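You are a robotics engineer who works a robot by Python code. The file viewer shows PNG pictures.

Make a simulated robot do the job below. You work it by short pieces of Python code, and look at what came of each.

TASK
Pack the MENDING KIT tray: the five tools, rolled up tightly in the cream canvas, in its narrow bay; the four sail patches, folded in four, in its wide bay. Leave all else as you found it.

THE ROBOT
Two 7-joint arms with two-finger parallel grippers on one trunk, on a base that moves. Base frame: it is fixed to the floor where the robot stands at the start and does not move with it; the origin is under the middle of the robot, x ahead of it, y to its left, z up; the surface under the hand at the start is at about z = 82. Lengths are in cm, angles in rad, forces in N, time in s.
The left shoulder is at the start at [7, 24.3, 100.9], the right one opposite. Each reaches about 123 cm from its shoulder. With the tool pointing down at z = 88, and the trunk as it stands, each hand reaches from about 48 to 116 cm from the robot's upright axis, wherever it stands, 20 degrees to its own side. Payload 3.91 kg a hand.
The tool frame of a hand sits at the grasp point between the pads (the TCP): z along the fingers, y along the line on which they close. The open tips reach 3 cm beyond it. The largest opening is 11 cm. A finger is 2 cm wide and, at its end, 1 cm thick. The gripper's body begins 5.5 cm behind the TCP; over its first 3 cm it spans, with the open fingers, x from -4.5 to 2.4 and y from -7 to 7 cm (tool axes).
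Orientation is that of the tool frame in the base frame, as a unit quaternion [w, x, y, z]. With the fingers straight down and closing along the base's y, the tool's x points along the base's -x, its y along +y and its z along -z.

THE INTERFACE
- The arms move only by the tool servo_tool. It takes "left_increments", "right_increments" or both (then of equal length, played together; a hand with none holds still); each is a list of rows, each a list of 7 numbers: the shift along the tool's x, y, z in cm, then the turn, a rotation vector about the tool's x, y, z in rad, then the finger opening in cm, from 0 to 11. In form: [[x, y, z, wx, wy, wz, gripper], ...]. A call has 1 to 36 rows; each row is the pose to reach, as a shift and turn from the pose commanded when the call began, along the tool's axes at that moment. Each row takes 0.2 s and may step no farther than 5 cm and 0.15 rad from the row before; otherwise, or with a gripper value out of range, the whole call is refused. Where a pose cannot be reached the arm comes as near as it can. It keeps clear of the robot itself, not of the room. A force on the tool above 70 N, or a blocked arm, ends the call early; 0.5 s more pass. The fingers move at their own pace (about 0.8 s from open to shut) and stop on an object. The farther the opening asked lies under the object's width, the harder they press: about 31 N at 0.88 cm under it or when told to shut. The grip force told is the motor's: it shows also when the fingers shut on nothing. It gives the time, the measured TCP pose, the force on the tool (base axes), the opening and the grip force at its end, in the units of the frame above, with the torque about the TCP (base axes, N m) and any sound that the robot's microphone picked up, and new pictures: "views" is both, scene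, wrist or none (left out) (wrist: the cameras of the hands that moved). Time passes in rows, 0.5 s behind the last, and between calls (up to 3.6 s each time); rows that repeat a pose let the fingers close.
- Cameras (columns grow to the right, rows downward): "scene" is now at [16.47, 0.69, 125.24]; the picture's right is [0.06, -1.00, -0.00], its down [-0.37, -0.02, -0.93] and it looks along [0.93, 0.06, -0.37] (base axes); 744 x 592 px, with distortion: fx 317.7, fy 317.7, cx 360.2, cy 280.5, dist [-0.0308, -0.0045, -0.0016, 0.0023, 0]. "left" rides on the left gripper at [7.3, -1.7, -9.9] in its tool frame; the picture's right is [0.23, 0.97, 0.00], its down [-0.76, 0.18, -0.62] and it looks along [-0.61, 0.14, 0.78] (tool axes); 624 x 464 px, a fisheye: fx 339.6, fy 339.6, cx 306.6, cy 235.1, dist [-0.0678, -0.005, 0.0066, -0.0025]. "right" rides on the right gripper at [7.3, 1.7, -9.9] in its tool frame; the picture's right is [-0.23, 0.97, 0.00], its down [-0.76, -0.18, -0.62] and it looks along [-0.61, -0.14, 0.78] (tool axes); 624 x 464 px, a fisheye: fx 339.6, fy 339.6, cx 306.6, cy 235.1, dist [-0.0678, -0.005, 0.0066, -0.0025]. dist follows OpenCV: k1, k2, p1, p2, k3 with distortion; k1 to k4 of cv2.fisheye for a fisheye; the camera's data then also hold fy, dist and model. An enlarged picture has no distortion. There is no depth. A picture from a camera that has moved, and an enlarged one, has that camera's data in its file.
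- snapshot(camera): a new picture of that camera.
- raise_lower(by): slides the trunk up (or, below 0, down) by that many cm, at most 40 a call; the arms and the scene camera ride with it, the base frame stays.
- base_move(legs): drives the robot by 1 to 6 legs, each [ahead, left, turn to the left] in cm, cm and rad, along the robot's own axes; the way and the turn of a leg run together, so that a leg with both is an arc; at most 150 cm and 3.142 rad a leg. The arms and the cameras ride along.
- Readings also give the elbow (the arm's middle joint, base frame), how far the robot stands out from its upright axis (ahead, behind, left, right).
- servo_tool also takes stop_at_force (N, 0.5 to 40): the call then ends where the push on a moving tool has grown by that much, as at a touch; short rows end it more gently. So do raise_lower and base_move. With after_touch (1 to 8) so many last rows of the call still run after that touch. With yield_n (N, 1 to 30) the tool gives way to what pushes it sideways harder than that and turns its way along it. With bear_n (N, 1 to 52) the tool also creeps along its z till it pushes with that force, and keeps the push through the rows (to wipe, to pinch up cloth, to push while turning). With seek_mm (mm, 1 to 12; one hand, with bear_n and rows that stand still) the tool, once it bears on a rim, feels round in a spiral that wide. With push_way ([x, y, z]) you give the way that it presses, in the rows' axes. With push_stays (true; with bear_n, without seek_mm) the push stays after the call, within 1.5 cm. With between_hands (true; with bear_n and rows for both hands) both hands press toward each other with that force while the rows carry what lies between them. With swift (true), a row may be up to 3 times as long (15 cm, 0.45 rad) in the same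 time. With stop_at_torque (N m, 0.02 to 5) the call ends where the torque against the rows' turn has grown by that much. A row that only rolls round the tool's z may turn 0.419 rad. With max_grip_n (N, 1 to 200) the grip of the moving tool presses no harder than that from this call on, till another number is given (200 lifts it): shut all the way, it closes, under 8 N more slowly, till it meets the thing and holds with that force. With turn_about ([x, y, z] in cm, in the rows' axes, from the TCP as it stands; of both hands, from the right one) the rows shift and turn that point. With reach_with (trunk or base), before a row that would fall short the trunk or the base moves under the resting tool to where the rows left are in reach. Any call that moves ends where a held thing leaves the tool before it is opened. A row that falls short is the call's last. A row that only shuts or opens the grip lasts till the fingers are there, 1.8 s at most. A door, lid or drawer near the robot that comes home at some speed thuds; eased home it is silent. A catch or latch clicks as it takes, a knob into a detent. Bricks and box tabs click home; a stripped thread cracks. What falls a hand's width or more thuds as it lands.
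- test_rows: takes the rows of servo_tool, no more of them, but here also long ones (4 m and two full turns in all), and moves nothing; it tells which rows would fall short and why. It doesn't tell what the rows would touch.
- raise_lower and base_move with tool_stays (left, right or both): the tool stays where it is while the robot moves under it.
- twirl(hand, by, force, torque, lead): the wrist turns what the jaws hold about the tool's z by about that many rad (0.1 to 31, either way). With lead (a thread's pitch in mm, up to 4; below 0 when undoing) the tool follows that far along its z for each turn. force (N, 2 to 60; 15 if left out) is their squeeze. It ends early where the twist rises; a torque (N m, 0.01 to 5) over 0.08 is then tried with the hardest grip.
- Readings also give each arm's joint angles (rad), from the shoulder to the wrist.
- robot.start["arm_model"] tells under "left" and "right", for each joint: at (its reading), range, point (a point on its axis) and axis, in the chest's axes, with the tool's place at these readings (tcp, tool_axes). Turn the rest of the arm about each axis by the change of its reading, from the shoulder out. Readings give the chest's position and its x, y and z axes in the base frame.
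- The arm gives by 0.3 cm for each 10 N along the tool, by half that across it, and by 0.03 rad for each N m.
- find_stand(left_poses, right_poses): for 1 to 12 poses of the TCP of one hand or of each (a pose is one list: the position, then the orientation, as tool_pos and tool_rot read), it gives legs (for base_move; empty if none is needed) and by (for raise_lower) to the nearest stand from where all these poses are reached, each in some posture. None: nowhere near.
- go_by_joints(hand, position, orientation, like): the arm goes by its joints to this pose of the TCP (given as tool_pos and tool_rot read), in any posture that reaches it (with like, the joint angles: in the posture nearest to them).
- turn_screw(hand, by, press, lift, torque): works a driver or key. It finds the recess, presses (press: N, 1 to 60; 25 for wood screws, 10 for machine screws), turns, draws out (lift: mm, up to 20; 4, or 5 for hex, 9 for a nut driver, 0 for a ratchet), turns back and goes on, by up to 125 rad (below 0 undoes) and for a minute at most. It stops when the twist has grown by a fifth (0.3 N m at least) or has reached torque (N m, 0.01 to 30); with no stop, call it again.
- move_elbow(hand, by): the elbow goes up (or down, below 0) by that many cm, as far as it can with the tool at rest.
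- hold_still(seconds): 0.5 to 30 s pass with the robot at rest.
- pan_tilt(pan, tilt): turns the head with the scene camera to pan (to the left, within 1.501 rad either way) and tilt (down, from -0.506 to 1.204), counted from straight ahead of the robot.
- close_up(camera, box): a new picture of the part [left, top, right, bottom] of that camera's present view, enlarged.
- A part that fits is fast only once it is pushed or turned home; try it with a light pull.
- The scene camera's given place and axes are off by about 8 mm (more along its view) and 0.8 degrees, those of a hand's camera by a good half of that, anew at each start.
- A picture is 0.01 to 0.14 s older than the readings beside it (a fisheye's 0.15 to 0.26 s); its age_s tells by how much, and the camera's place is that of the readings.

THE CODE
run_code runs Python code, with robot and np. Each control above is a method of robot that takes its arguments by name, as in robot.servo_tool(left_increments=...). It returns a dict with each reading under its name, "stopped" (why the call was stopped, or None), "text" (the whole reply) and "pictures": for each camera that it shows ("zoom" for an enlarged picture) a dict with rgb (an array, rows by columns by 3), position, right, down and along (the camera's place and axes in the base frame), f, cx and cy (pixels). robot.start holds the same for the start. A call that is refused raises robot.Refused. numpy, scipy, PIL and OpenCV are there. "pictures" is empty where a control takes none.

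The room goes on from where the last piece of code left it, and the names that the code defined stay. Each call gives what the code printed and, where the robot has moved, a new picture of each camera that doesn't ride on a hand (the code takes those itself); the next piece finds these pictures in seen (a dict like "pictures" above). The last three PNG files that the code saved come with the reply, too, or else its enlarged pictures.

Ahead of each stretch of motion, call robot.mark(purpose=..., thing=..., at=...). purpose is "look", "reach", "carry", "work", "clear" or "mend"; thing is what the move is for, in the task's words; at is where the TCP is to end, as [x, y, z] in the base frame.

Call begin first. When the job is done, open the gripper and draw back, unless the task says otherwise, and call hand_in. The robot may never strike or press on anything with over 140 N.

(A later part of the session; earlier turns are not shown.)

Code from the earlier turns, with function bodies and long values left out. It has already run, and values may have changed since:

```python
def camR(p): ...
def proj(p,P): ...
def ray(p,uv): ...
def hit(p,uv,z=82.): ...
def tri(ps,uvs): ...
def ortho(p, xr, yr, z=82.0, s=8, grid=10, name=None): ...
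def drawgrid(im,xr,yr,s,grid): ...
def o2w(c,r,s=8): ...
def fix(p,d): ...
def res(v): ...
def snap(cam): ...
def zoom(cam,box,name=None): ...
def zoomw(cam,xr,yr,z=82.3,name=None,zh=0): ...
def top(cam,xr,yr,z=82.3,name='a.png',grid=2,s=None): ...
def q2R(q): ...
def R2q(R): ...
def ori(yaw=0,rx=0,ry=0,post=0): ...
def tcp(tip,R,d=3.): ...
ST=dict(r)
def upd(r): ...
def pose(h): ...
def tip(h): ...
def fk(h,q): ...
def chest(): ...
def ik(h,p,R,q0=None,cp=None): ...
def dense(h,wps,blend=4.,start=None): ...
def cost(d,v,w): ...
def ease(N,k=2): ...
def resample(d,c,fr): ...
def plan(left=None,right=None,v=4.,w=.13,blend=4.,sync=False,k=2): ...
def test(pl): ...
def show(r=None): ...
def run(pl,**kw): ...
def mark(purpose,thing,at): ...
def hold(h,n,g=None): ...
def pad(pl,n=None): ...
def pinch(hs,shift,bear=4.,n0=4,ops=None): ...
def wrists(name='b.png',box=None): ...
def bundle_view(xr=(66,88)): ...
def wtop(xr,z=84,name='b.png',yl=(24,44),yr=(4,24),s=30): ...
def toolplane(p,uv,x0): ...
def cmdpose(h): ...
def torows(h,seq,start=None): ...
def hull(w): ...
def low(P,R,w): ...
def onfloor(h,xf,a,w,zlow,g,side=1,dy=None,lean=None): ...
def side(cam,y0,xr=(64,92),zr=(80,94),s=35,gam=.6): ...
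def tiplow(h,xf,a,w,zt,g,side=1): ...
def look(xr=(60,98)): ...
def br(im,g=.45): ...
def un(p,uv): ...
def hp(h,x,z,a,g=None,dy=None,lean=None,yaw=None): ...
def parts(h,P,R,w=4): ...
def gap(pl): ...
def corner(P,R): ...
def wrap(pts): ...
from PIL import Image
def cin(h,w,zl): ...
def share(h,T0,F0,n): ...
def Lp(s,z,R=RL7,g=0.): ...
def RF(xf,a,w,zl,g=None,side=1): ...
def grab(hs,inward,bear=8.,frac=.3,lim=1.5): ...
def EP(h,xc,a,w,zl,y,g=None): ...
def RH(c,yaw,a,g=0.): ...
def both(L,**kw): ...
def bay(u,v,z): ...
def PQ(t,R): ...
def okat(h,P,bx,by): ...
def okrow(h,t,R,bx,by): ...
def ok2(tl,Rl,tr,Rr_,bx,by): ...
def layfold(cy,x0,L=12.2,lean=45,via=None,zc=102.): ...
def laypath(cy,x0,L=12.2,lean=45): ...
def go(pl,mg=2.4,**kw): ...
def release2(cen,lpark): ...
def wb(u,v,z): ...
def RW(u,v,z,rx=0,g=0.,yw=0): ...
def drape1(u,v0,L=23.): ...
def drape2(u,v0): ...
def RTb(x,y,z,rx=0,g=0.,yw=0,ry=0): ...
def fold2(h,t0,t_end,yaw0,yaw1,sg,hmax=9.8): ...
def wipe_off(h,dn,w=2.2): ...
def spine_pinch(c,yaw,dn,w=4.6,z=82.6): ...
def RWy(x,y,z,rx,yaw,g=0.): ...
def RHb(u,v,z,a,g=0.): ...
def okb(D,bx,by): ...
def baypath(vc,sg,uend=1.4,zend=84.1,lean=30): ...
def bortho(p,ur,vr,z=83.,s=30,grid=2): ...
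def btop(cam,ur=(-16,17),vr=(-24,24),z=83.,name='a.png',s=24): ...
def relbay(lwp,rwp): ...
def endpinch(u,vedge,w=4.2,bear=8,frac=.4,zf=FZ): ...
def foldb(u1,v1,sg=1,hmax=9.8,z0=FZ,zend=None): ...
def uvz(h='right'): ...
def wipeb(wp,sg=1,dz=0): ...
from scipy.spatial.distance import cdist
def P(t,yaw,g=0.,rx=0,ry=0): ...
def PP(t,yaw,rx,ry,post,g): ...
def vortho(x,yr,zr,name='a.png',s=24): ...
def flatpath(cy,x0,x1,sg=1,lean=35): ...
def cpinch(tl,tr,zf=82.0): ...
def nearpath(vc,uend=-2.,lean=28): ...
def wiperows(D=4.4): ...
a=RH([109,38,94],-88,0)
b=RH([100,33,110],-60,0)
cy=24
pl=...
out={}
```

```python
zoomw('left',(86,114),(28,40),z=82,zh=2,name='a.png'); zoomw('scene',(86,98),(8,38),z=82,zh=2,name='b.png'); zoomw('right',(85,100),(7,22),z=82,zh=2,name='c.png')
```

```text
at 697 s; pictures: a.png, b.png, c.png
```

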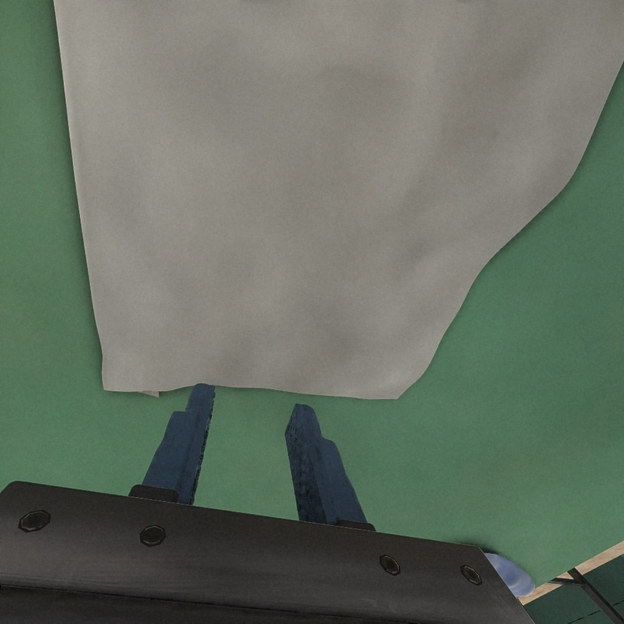

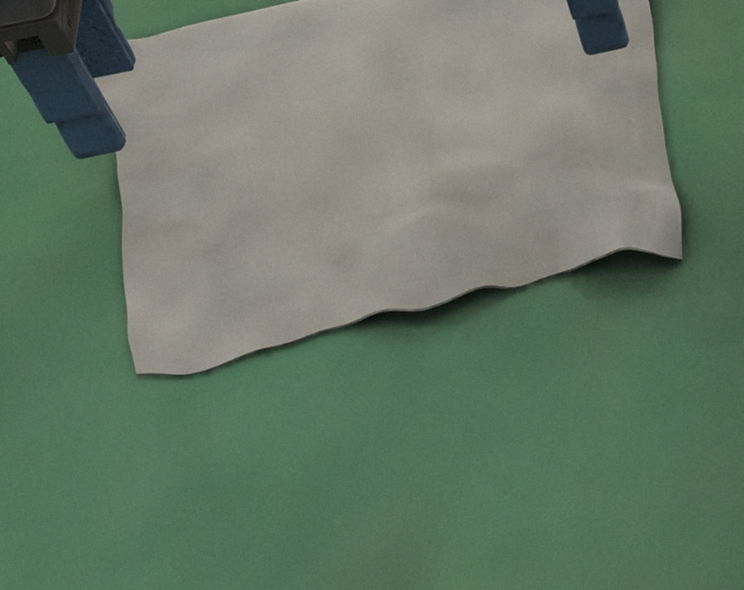

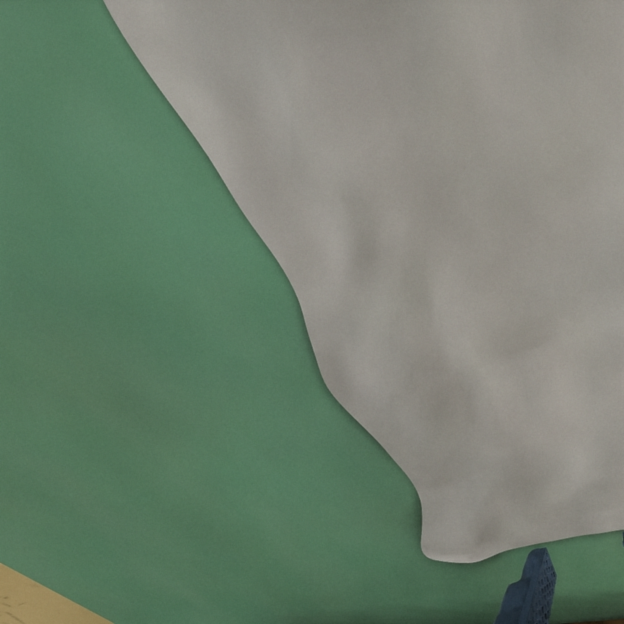

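```python
cen,yw,SP=cpinch((103.2,33.9),(103.1,12.0)); print(cen,yw,SP)
if min(ST['left_opening'],ST['right_opening'])>.17:
    mark('carry','grey sail patch',wb(1.8,-4.5,87))
    vc=6.6; SP+=.03
    r=go(both([RH([cen[0],cen[1],93],yw,0),RH([cen[0]+2,cen[1]-3,102],yw-1,0),RH([111,0,102],-4,0),RHb(18.5,vc,101,0),RHb(18.5,vc,97.3,0)],v=3.,blend=4,k=3))
zoomw('scene',(100,120),(-34,2),z=83,zh=18,name='a.png'); wrists('b.png')
```

```text
rows 6 gap 3.9 every row is in reach
t 698.3 l tip [103.11  33.95  82.57] open 4.00 grip 0.0 F [-0.4, -0.5, 0.6] | r tip [103.07  12.02  82.6 ] open 3.98 grip 0.0 F [-0.3, -0.3, 0.6] stopped: None
    ["left joints allow a turn about the tool's z of: [2.269, -3.84]", "right joints allow a turn about the tool's z of: [4.014, -2.443]"]
t 699.3 l tip [103.19  33.92  82.18] open 4.03 grip 0.0 F [-1.3, -0.9, 8.7] | r tip [103.12  12.    82.18] open 3.95 grip 0.1 F [0.0, 1.2, 7.7] stopped: None
    ['left_mean force: [-0.46, -0.13, 3.96]', 'right_mean force: [0.03, 0.2, 3.55]', "left joints allow a turn about the tool's z of: [2.269, -3.665]", "right joints allow a turn about the tool's z of: [4.014, -2.443]"]
{'left': (-0.91, array([-0.9, -0.4,  8.1])), 'right': (-1.13, array([0.3, 1.5, 7.1]))}
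t 706.9 l tip [103.23  33.92  82.18] open 0.26 grip 31.4 F [-2.2, -1.0, 8.7] | r tip [103.2   12.02  82.18] open 0.31 grip 5.5 F [-0.6, -0.8, 7.9] stopped: None
    ['left_mean force: [-1.8, -0.77, 7.95]', 'right_mean force: [-0.64, -0.63, 7.93]', "left joints allow a turn about the tool's z of: [2.269, -3.665]", "right joints allow a turn about the tool's z of: [4.014, -2.443]"]
[103.217  22.972  82.18 ] -0.26162274569480815 10.947935894925061
rows 24 gap 3.9 every row is in reach
t 712.2 l tip [116.08  -6.21  97.24] open 0.26 grip 30.7 F [-0.5, -0.4, 0.4] | r tip [113.89 -27.9   97.14] open 0.31 grip 5.0 F [-0.3, 0.1, 0.2] stopped: None
    ["left joints allow a turn about the tool's z of: [2.094, -3.84]", "right joints allow a turn about the tool's z of: [3.84, -1.92]"]
at 713 s; pictures: scene, a.png, b.png
```

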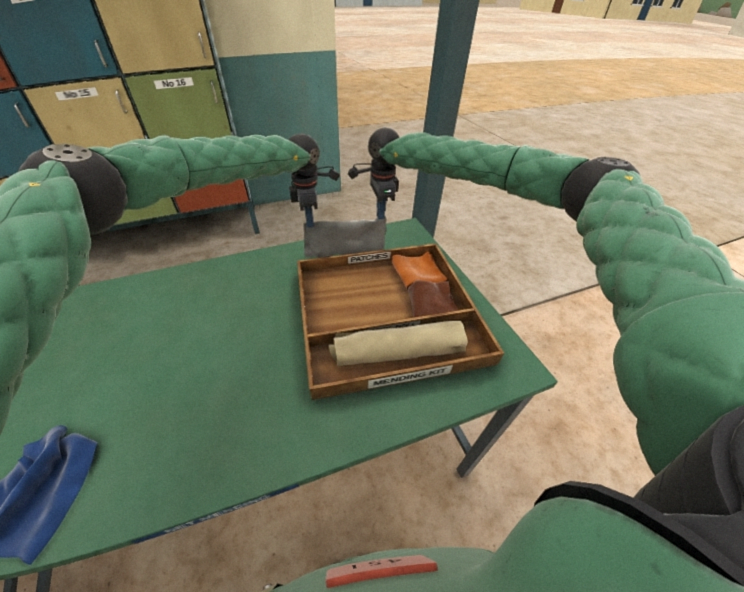

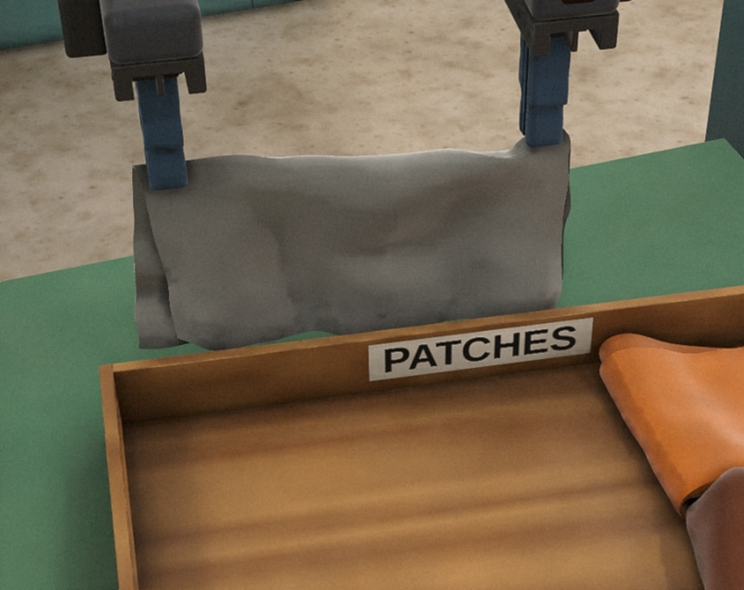

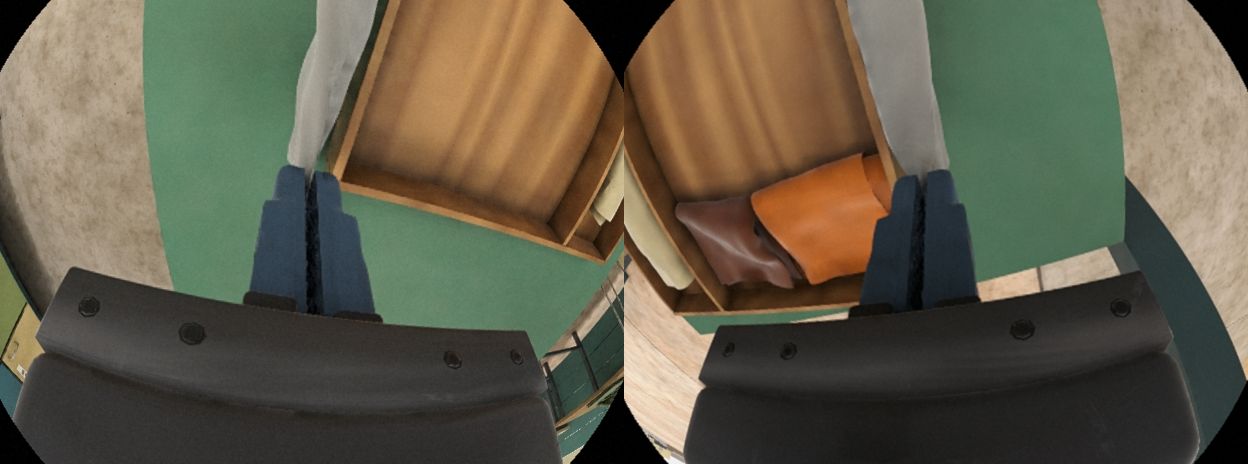

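```python
vc=5.8
r=go(both([RHb(16,vc,95.3,0),RHb(12,vc,93.5,-6),RHb(7.5,vc,90.5,-15),RHb(3.6,vc,86.6,-24),RHb(1.7,vc,84.0,-28)],v=1.8,w=.1,blend=2.5,k=3))
Image.fromarray(np.hstack([btop('left',(-4,18),(8,24),83,None,34),btop('right',(-4,18),(-13,3),83,None,34)])).save('a.png'); wrists('b.png')
```

```text
rows 16 gap 3.8 every row is in reach
t 717.7 l tip [99.46 -4.42 83.96] open 0.26 grip 31.0 F [-1.0, -1.0, 0.7] | r tip [ 97.03 -26.45  84.06] open 0.31 grip 5.1 F [-0.3, -0.5, 0.2] stopped: None
    ["left joints allow a turn about the tool's z of: [3.316, -3.665]", "right joints allow a turn about the tool's z of: [4.189, -3.142]"]
at 718 s; pictures: scene, a.png, b.png
```

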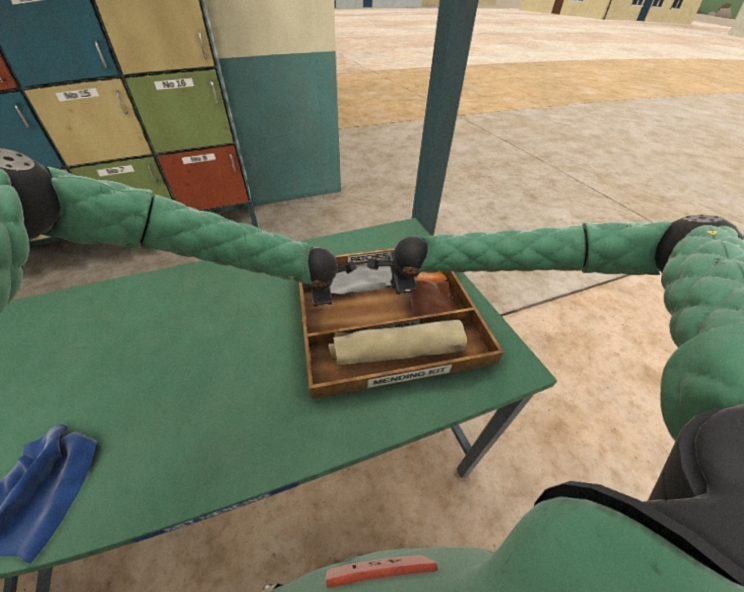

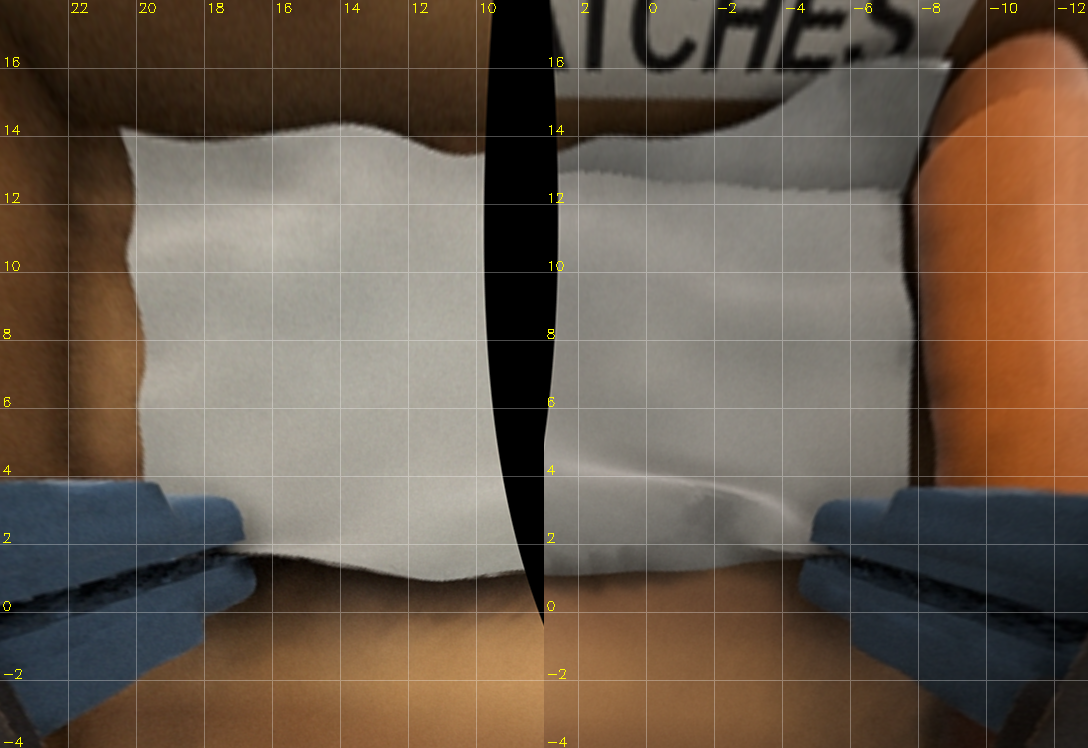

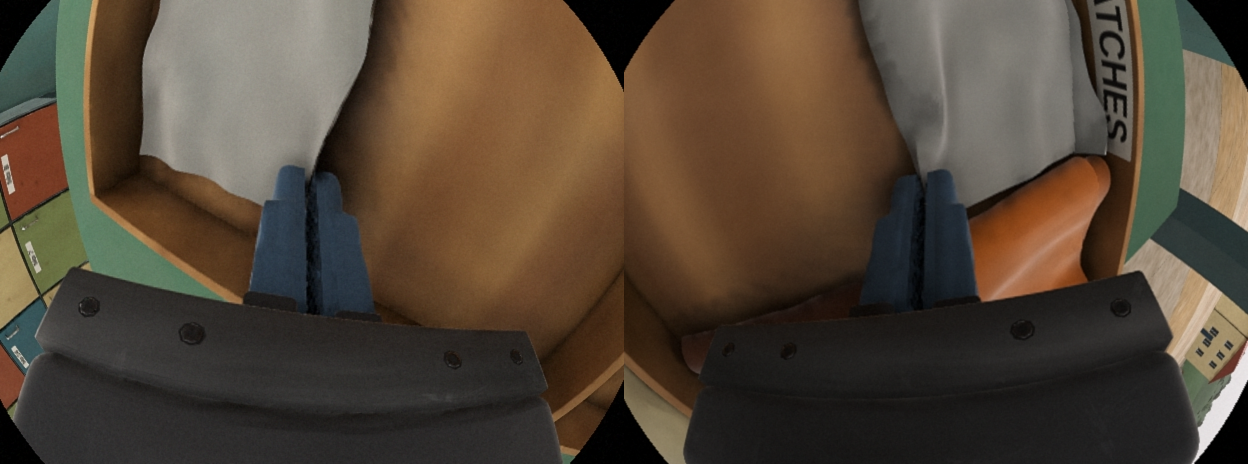

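```python
a=RHb(1.0,vc,84.0,-28); b=RHb(.4,vc,84.0,-28)
r=go(both([{'left':a['left'],'right':b['right']}],v=.6,k=1))
mark('reach','grey sail patch: end of the strip',RW(6.3,18,85.5)[0])
pl=relbay([P([92,14,98],90,4.),P([78,42,97],80,4.)],
          [RW(1,-3,91,0,3.,50),RW(6,12,91,0,4.4,10),RW(6.3,17.5,87.5,0,4.4)])
r=go(pl)
btop('scene',name='a.png'); btop('right',(-4,17),(0,25),83,'b.png',36); wrists('c.png')
```

```text
rows 4 gap 4.0 every row is in reach
t 718.7 l tip [98.66 -4.78 83.98] open 0.26 grip 30.8 F [-1.0, -1.2, 0.8] | r tip [ 95.71 -26.52  84.03] open 0.31 grip 4.5 F [-0.3, -0.1, 0.0] stopped: None
    ["left joints allow a turn about the tool's z of: [3.316, -3.665]", "right joints allow a turn about the tool's z of: [4.189, -3.142]"]
rows 21 gap 3.9 every row is in reach
t 724.0 l tip [78.14 42.35 96.96] open 3.98 grip 0.1 F [-0.2, -0.4, 0.6] | r tip [104.12  -4.53  87.52] open 4.39 grip 0.0 F [-0.3, -0.3, 0.3] stopped: None
    ["left joints allow a turn about the tool's z of: [2.269, -3.665]", "right joints allow a turn about the tool's z of: [1.92, -4.014]"]
at 724 s; pictures: scene, a.png, b.png, c.png
```

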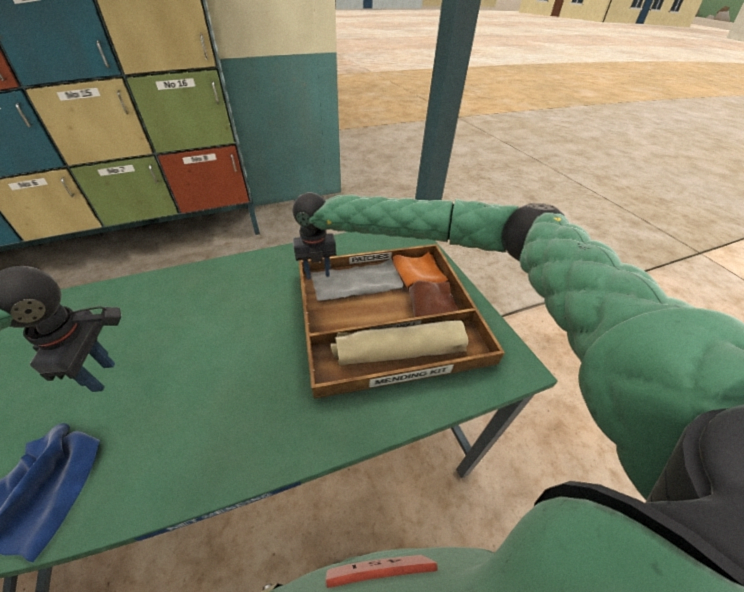

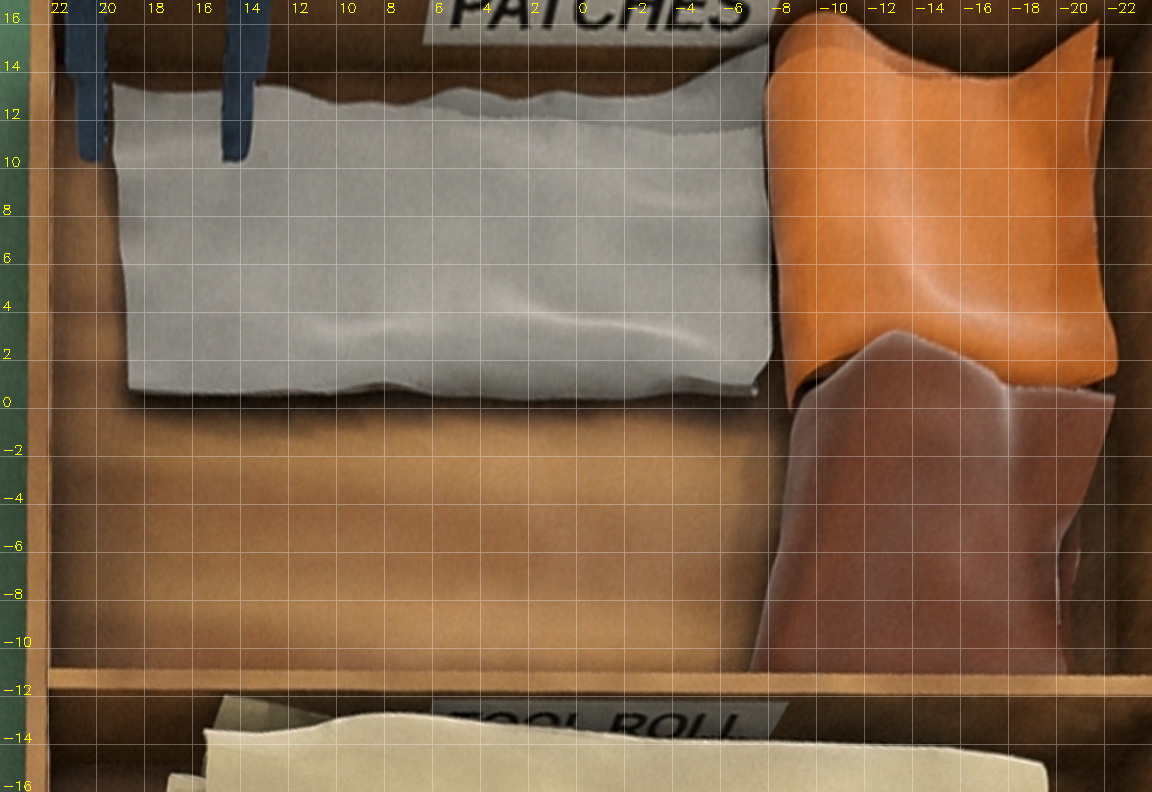

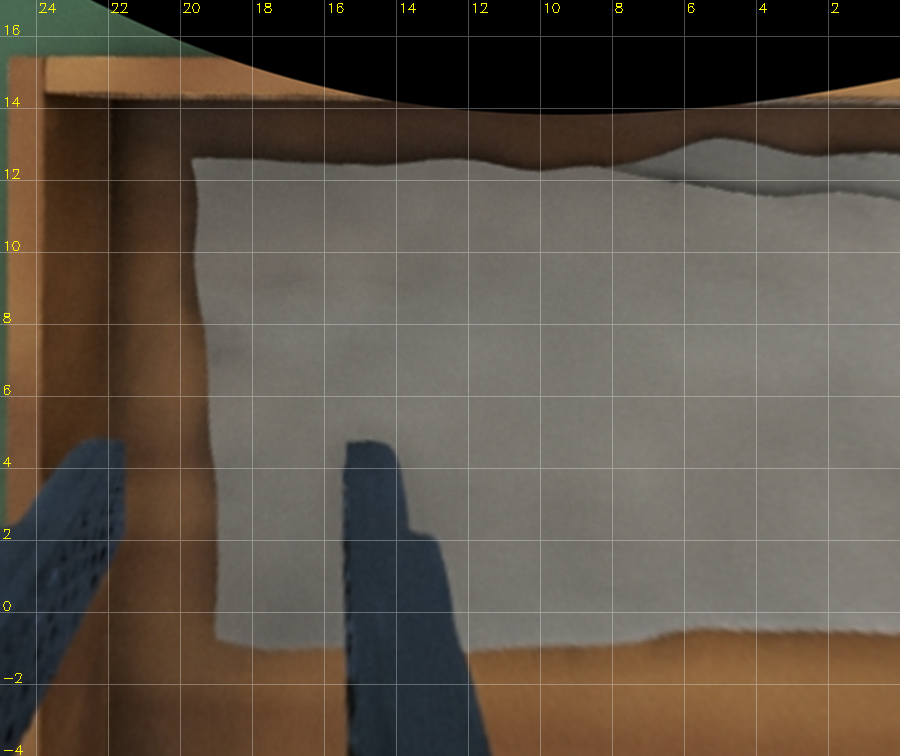

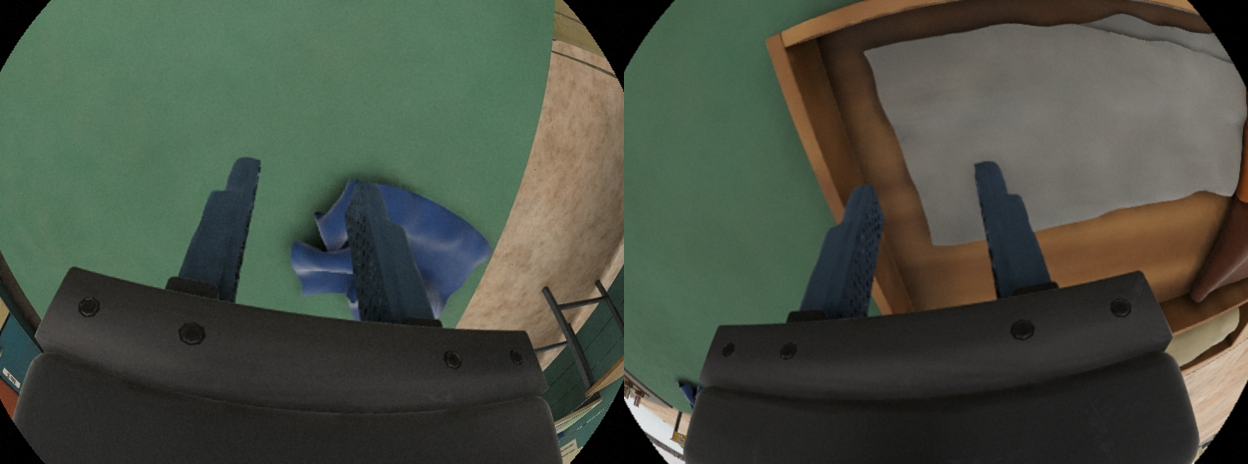

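```python
endpinch(6.0,19.15,w=4.8)
zoom('right',[170,60,470,280],'a.png'); btop('scene',(-6,17),(-12,24),name='b.png')
```

```text
rows 6 gap 39.0 every row is in reach
t 725.4 l tip [78.16 42.31 96.96] open 3.98 grip 0.0 F [-0.3, -0.4, 0.8] | r tip [103.8   -5.    83.29] open 4.81 grip 0.0 F [-0.3, -0.2, 0.1] stopped: None
    ["right joints allow a turn about the tool's z of: [2.443, -4.014]"]
t 726.4 l tip [78.12 42.33 96.95] open 3.98 grip 0.2 F [-0.4, -0.5, 0.6] | r tip [103.77  -4.98  82.92] open 4.78 grip 0.1 F [-1.2, -2.0, 8.3] stopped: None
    ['left_mean force: [-0.33, -0.28, 0.66]', 'right_mean force: [0.15, 0.06, 4.53]', "right joints allow a turn about the tool's z of: [2.443, -4.014]"]
{'right': (0.91, array([-0.9, -1.8,  8.2]))}
t 728.6 l tip [78.16 42.33 96.95] open 3.98 grip 0.1 F [-0.4, -0.3, 0.9] | r tip [103.65  -6.86  83.  ] open 0.70 grip 14.6 F [0.1, 1.9, 7.6] stopped: None
    ['left_mean force: [-0.35, -0.23, 0.68]', 'right_mean force: [0.04, 2.13, 7.59]', "right joints allow a turn about the tool's z of: [2.094, -4.014]"]
uv 6.114318497039466 15.204256241635228 0.7
at 729 s; pictures: scene, a.png, b.png
```

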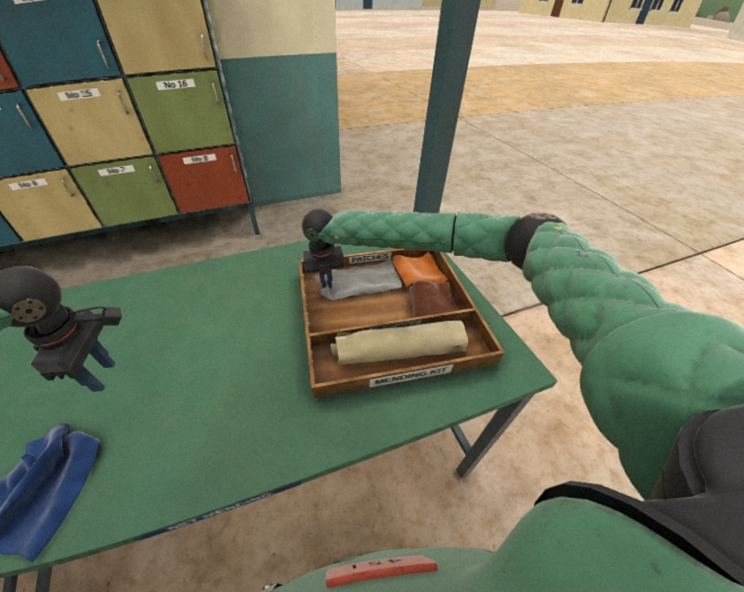

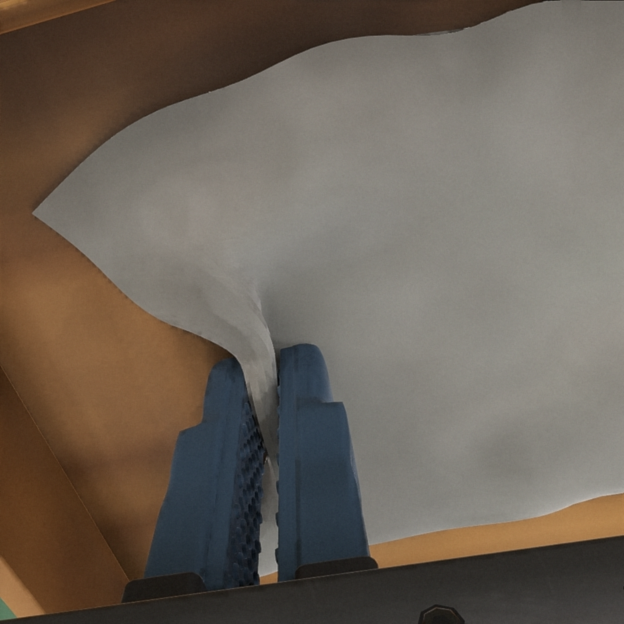

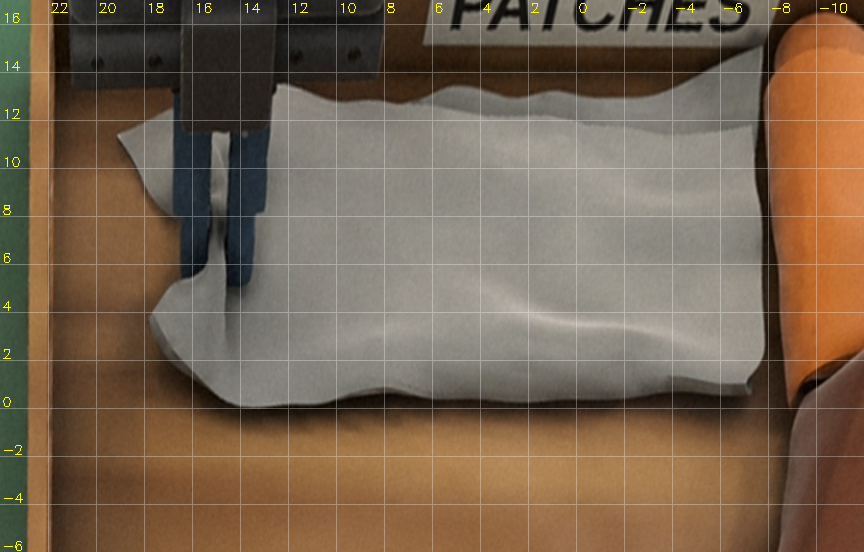

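```python
mark('work','grey sail patch: fold in four',RW(6.1,-4.1,84.7,25)[0])
r=go(foldb(6.2,-4.1,hmax=9.2))
btop('scene',(-6,17),(-16,14),name='a.png',s=32); btop('right',(-4,17),(-14,12),83.5,'b.png',36); 
```

```text
rows 16 gap 40.8 every row is in reach
t 733.0 l tip [78.16 42.23 96.98] open 3.98 grip 0.0 F [-0.4, -0.2, 0.7] | r tip [101.61 -26.17  84.34] open 0.47 grip 6.8 F [-0.3, -0.3, 0.9] stopped: None
    ["right joints allow a turn about the tool's z of: [2.443, -3.491]"]
at 733 s; pictures: scene, a.png, b.png
```

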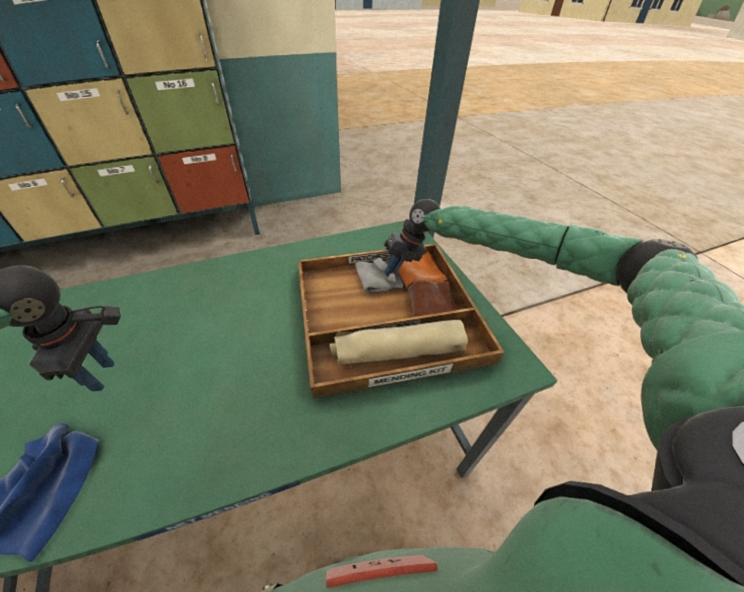

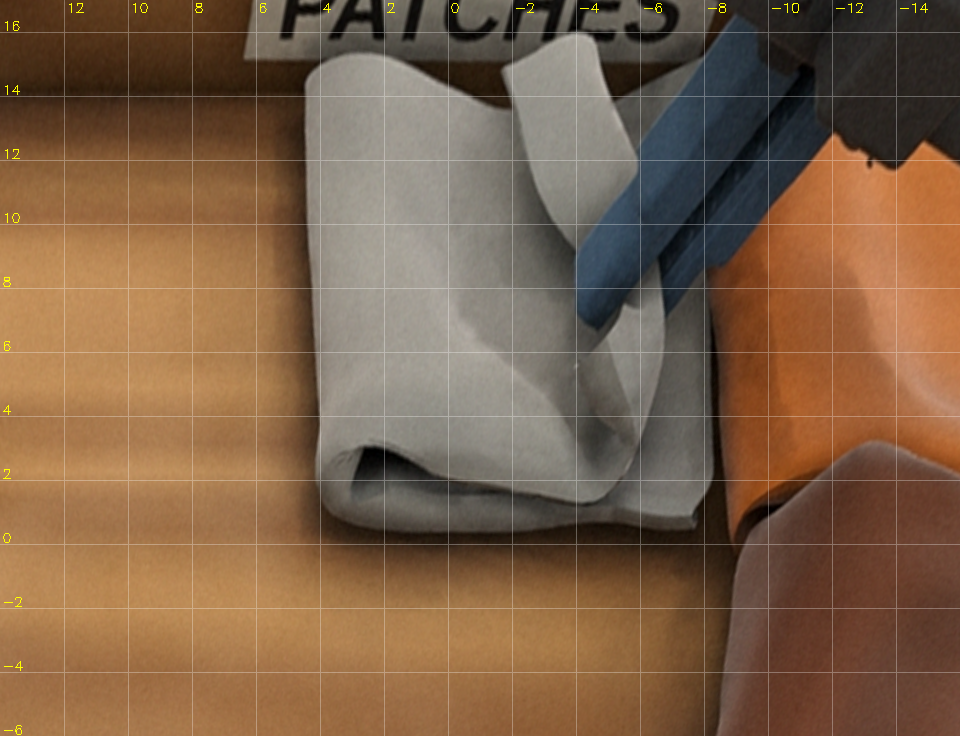

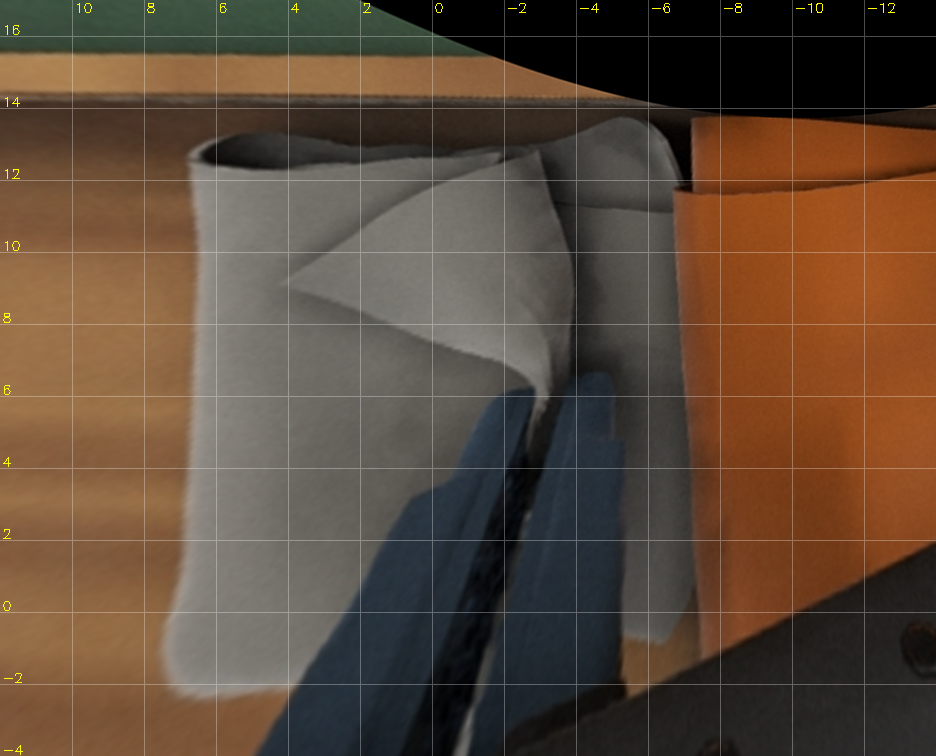

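```python
u,v,z=uvz()
W=[RW(u,v-d,zz,a,g) for d,zz,g,a in [(.3,84.4,1.3,24),(.8,84.3,2.,17),(1.6,83.9,2.,9),(2.6,83.7,1.8,1),(3.3,83.7,1.5,-6),(3.7,83.9,1.5,-10),(4.0,85.2,1.5,-10),(4.0,88,1.5,-7),(3,91,1.5,-2),(2.5,92,1.5,0)]]
r=go({'right':W})
btop('scene',(-14,17),(-24,12),name='a.png',s=28); btop('right',(-4,17),(-18,10),83.5,'b.png',36); 
```

```text
rows 10 gap 57.5 every row is in reach
t 735.4 l tip [78.19 42.26 96.94] open 3.98 grip 0.0 F [-0.4, -0.5, 0.5] | r tip [101.39 -28.62  91.97] open 1.48 grip 0.0 F [-0.1, 0.1, 0.5] stopped: None
    ["right joints allow a turn about the tool's z of: [2.269, -3.665]"]
at 735 s; pictures: scene, a.png, b.png
```

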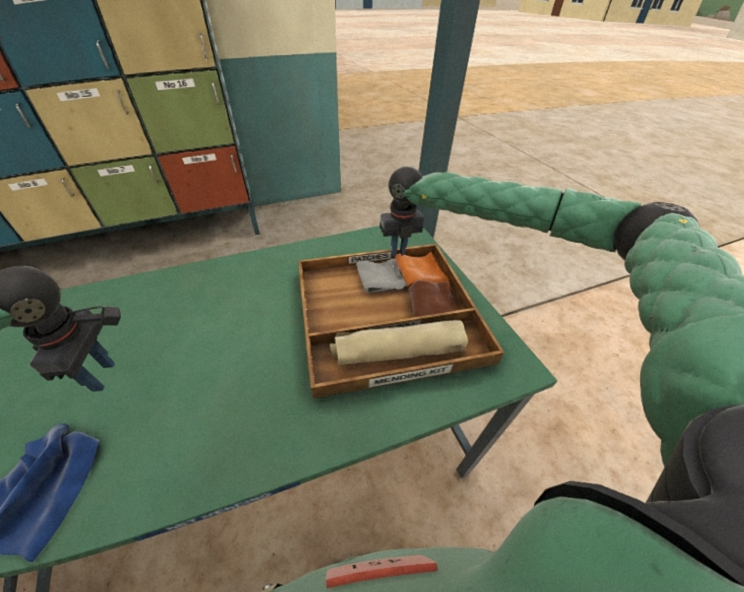

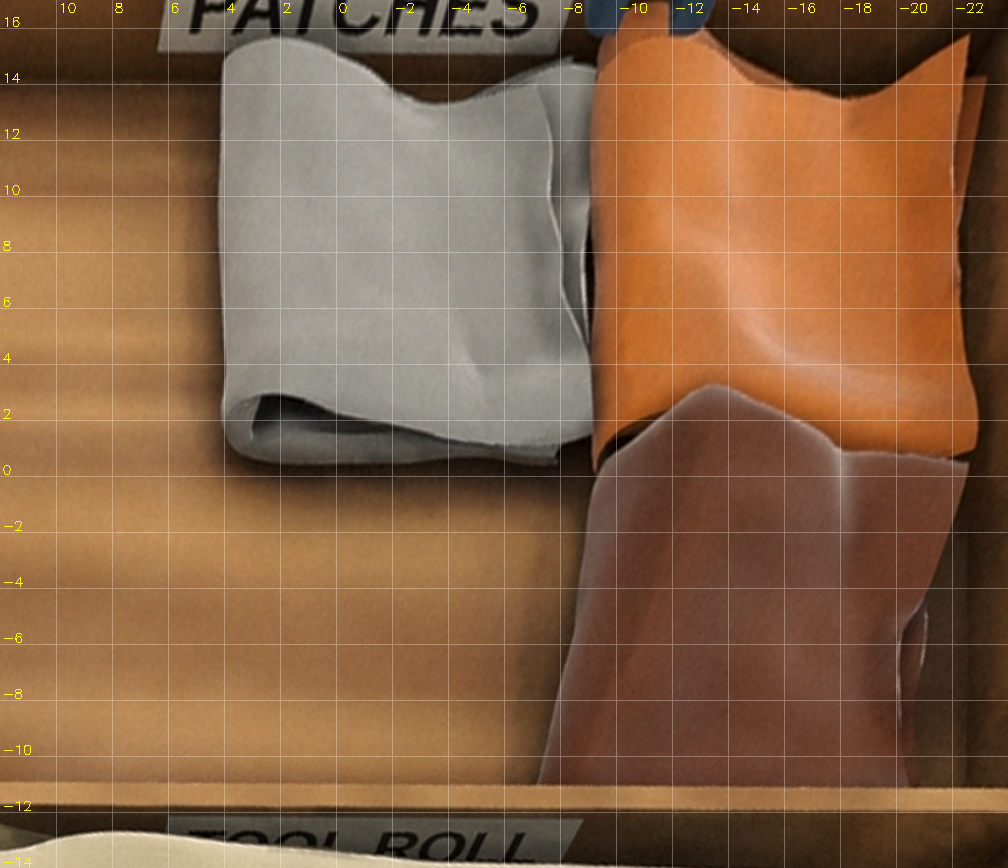

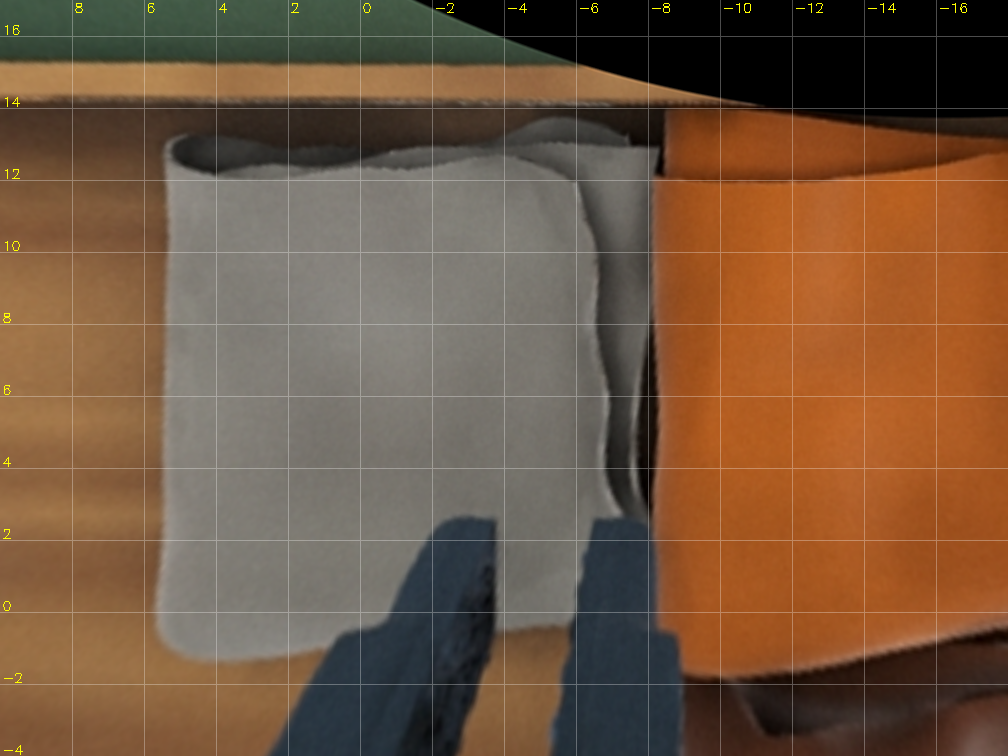

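```python
mark('look','blue sail patch',tip('left')+[0,0,3])
r=upd(robot.pan_tilt(pan=0.35,tilt=0.8))
pa=zoomw('scene',(51,83),(45,77),z=82,zh=4,name='a.png')
ortho(pa,(50,84),(44,78),z=82.4,s=28,grid=2,name='b.png')
pb=zoom('left',[270,150,510,330],'c.png')
```

```text
at 737 s; pictures: scene, a.png, b.png, c.png
```

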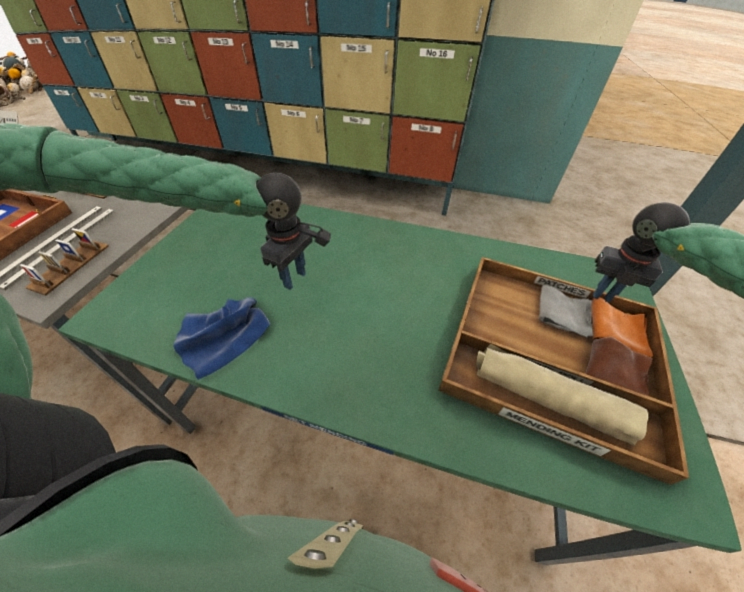

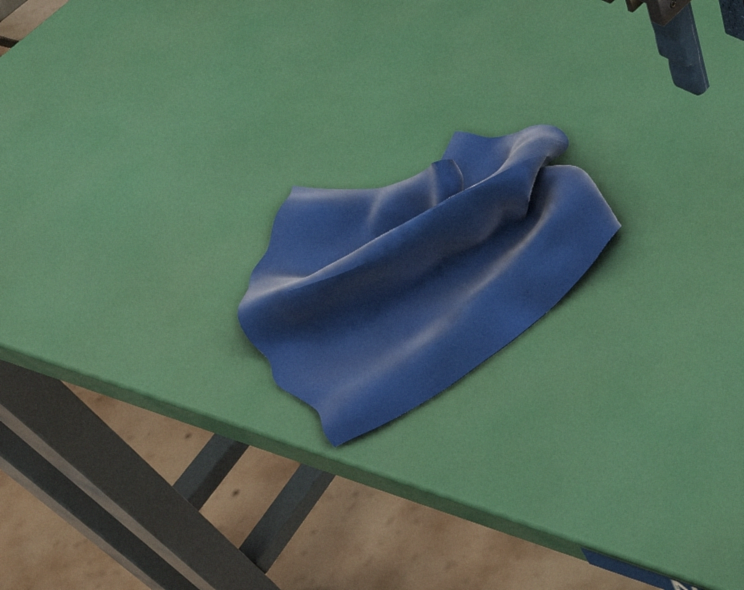

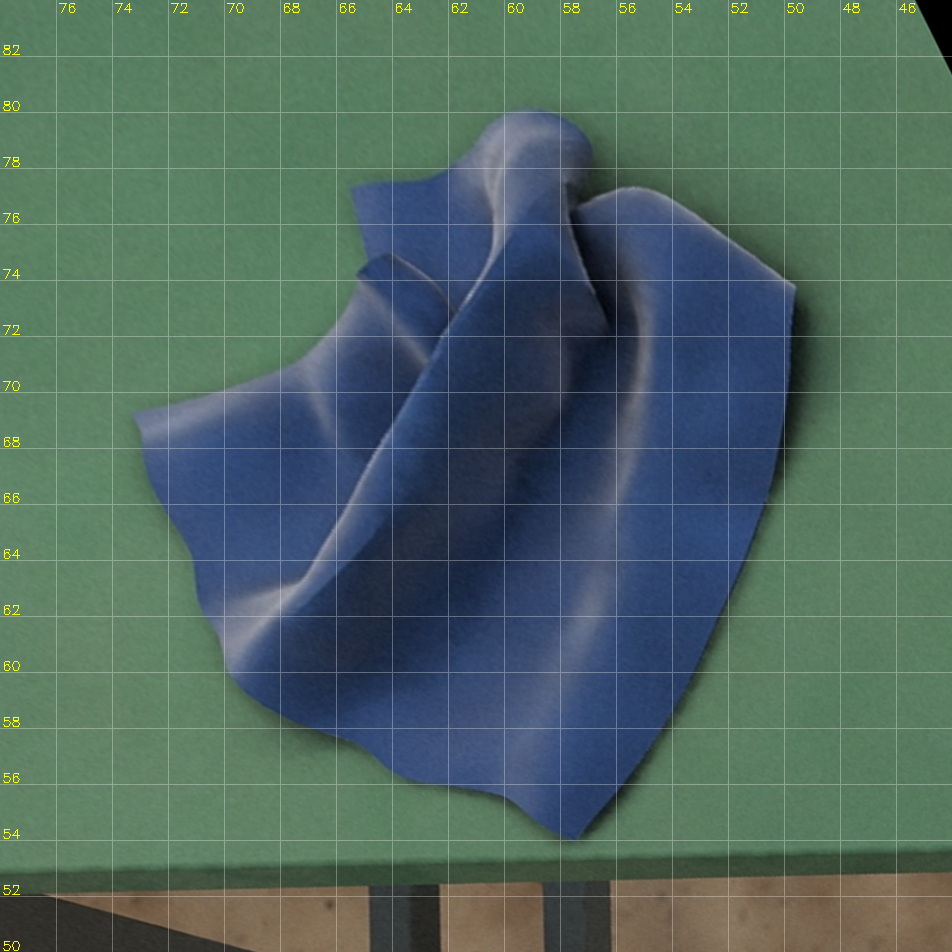

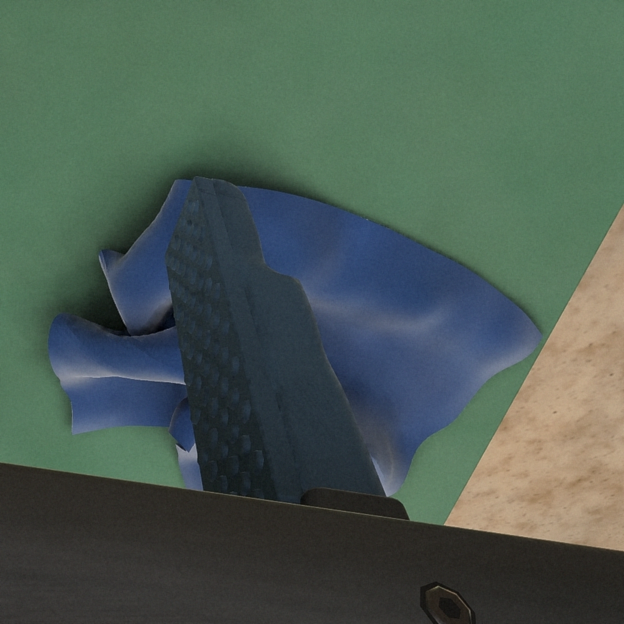

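```python
B0=np.array(ST['robot x, y, heading'])
tA=np.array([57.2,57.0,82.5]); tD=np.array([68.6,69.6,82.5])
for lean in (0,5,8):
    RA=ori(-90,lean,0,-42); RD=ori(90,-lean,0,-55)
    print(lean,cdist(parts('left',tcp(tD,RD),RD,4.),parts('right',tcp(tA,RA),RA,4.)).min())
RA=ori(-90,6,0,-42); RD=ori(90,-6,0,-55)
for bx,by in [(20,8.2),(20,20),(20,32),(12,20),(12,32),(20,44),(10,44)]:
    print(bx,by,ok2(tD,RD,tA,RA,bx,by)[:150])
```

```text
0 0.11455943861098829
5 0.5874304557129113
8 1.9004720421952541
20 8.2 right hand would fall short: row 1, 2 (row 1: the arm would meet the robot's body; short by 1.7 cm and 0.017 rad; no clear posture reaches the last po
20 20 Y
20 32 Y
12 20 Y
12 32 Y
20 44 Y
10 44 Y
at 737 s; pictures: scene
```

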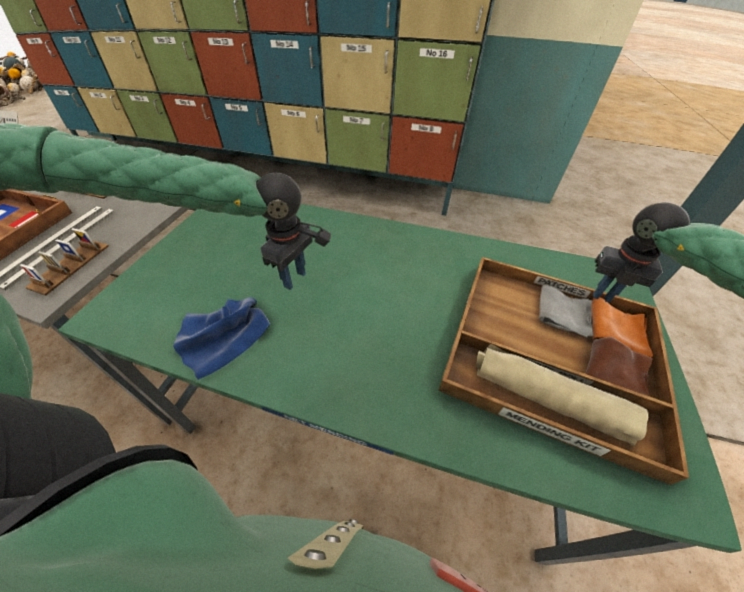

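```python
mark('reach','blue sail patch: two corners',[68.8,69.7,85.5])
r=upd(robot.base_move(legs=[[0,13,0]])); B0=np.array(ST['robot x, y, heading']); print(r['stopped'],B0)
pl=plan(left=[P([72,66,94],45,4.),P([68.8,69.7,87],25,4.)],
        right=[P([92,0,99],-170,3.),P([72,35,98],-140,4.),P([60,47,93],-125,4.)],v=4.5,w=.14,blend=6)
r=go(pad(pl))
ia=ortho(snap('left'),(60,76),(61,77),z=82.3,s=34,grid=2); ib=ortho(snap('right'),(50,66),(49,65),z=82.3,s=34,grid=2)
Image.fromarray(np.hstack([ia,ib])).save('a.png'); wrists('b.png')
```

```text
None [19.86  21.82  -0.013]
rows 20 gap 9.4 every row is in reach
t 743.3 l tip [68.82 69.59 87.03] open 3.98 grip 0.1 F [-0.5, -0.2, 0.7] | r tip [59.97 46.88 92.94] open 3.98 grip 0.0 F [0.1, -0.2, 0.3] stopped: None
    ["left joints allow a turn about the tool's z of: [1.047, -4.887]", "right joints allow a turn about the tool's z of: [2.094, -4.014]"]
at 743 s; pictures: scene, a.png, b.png
```

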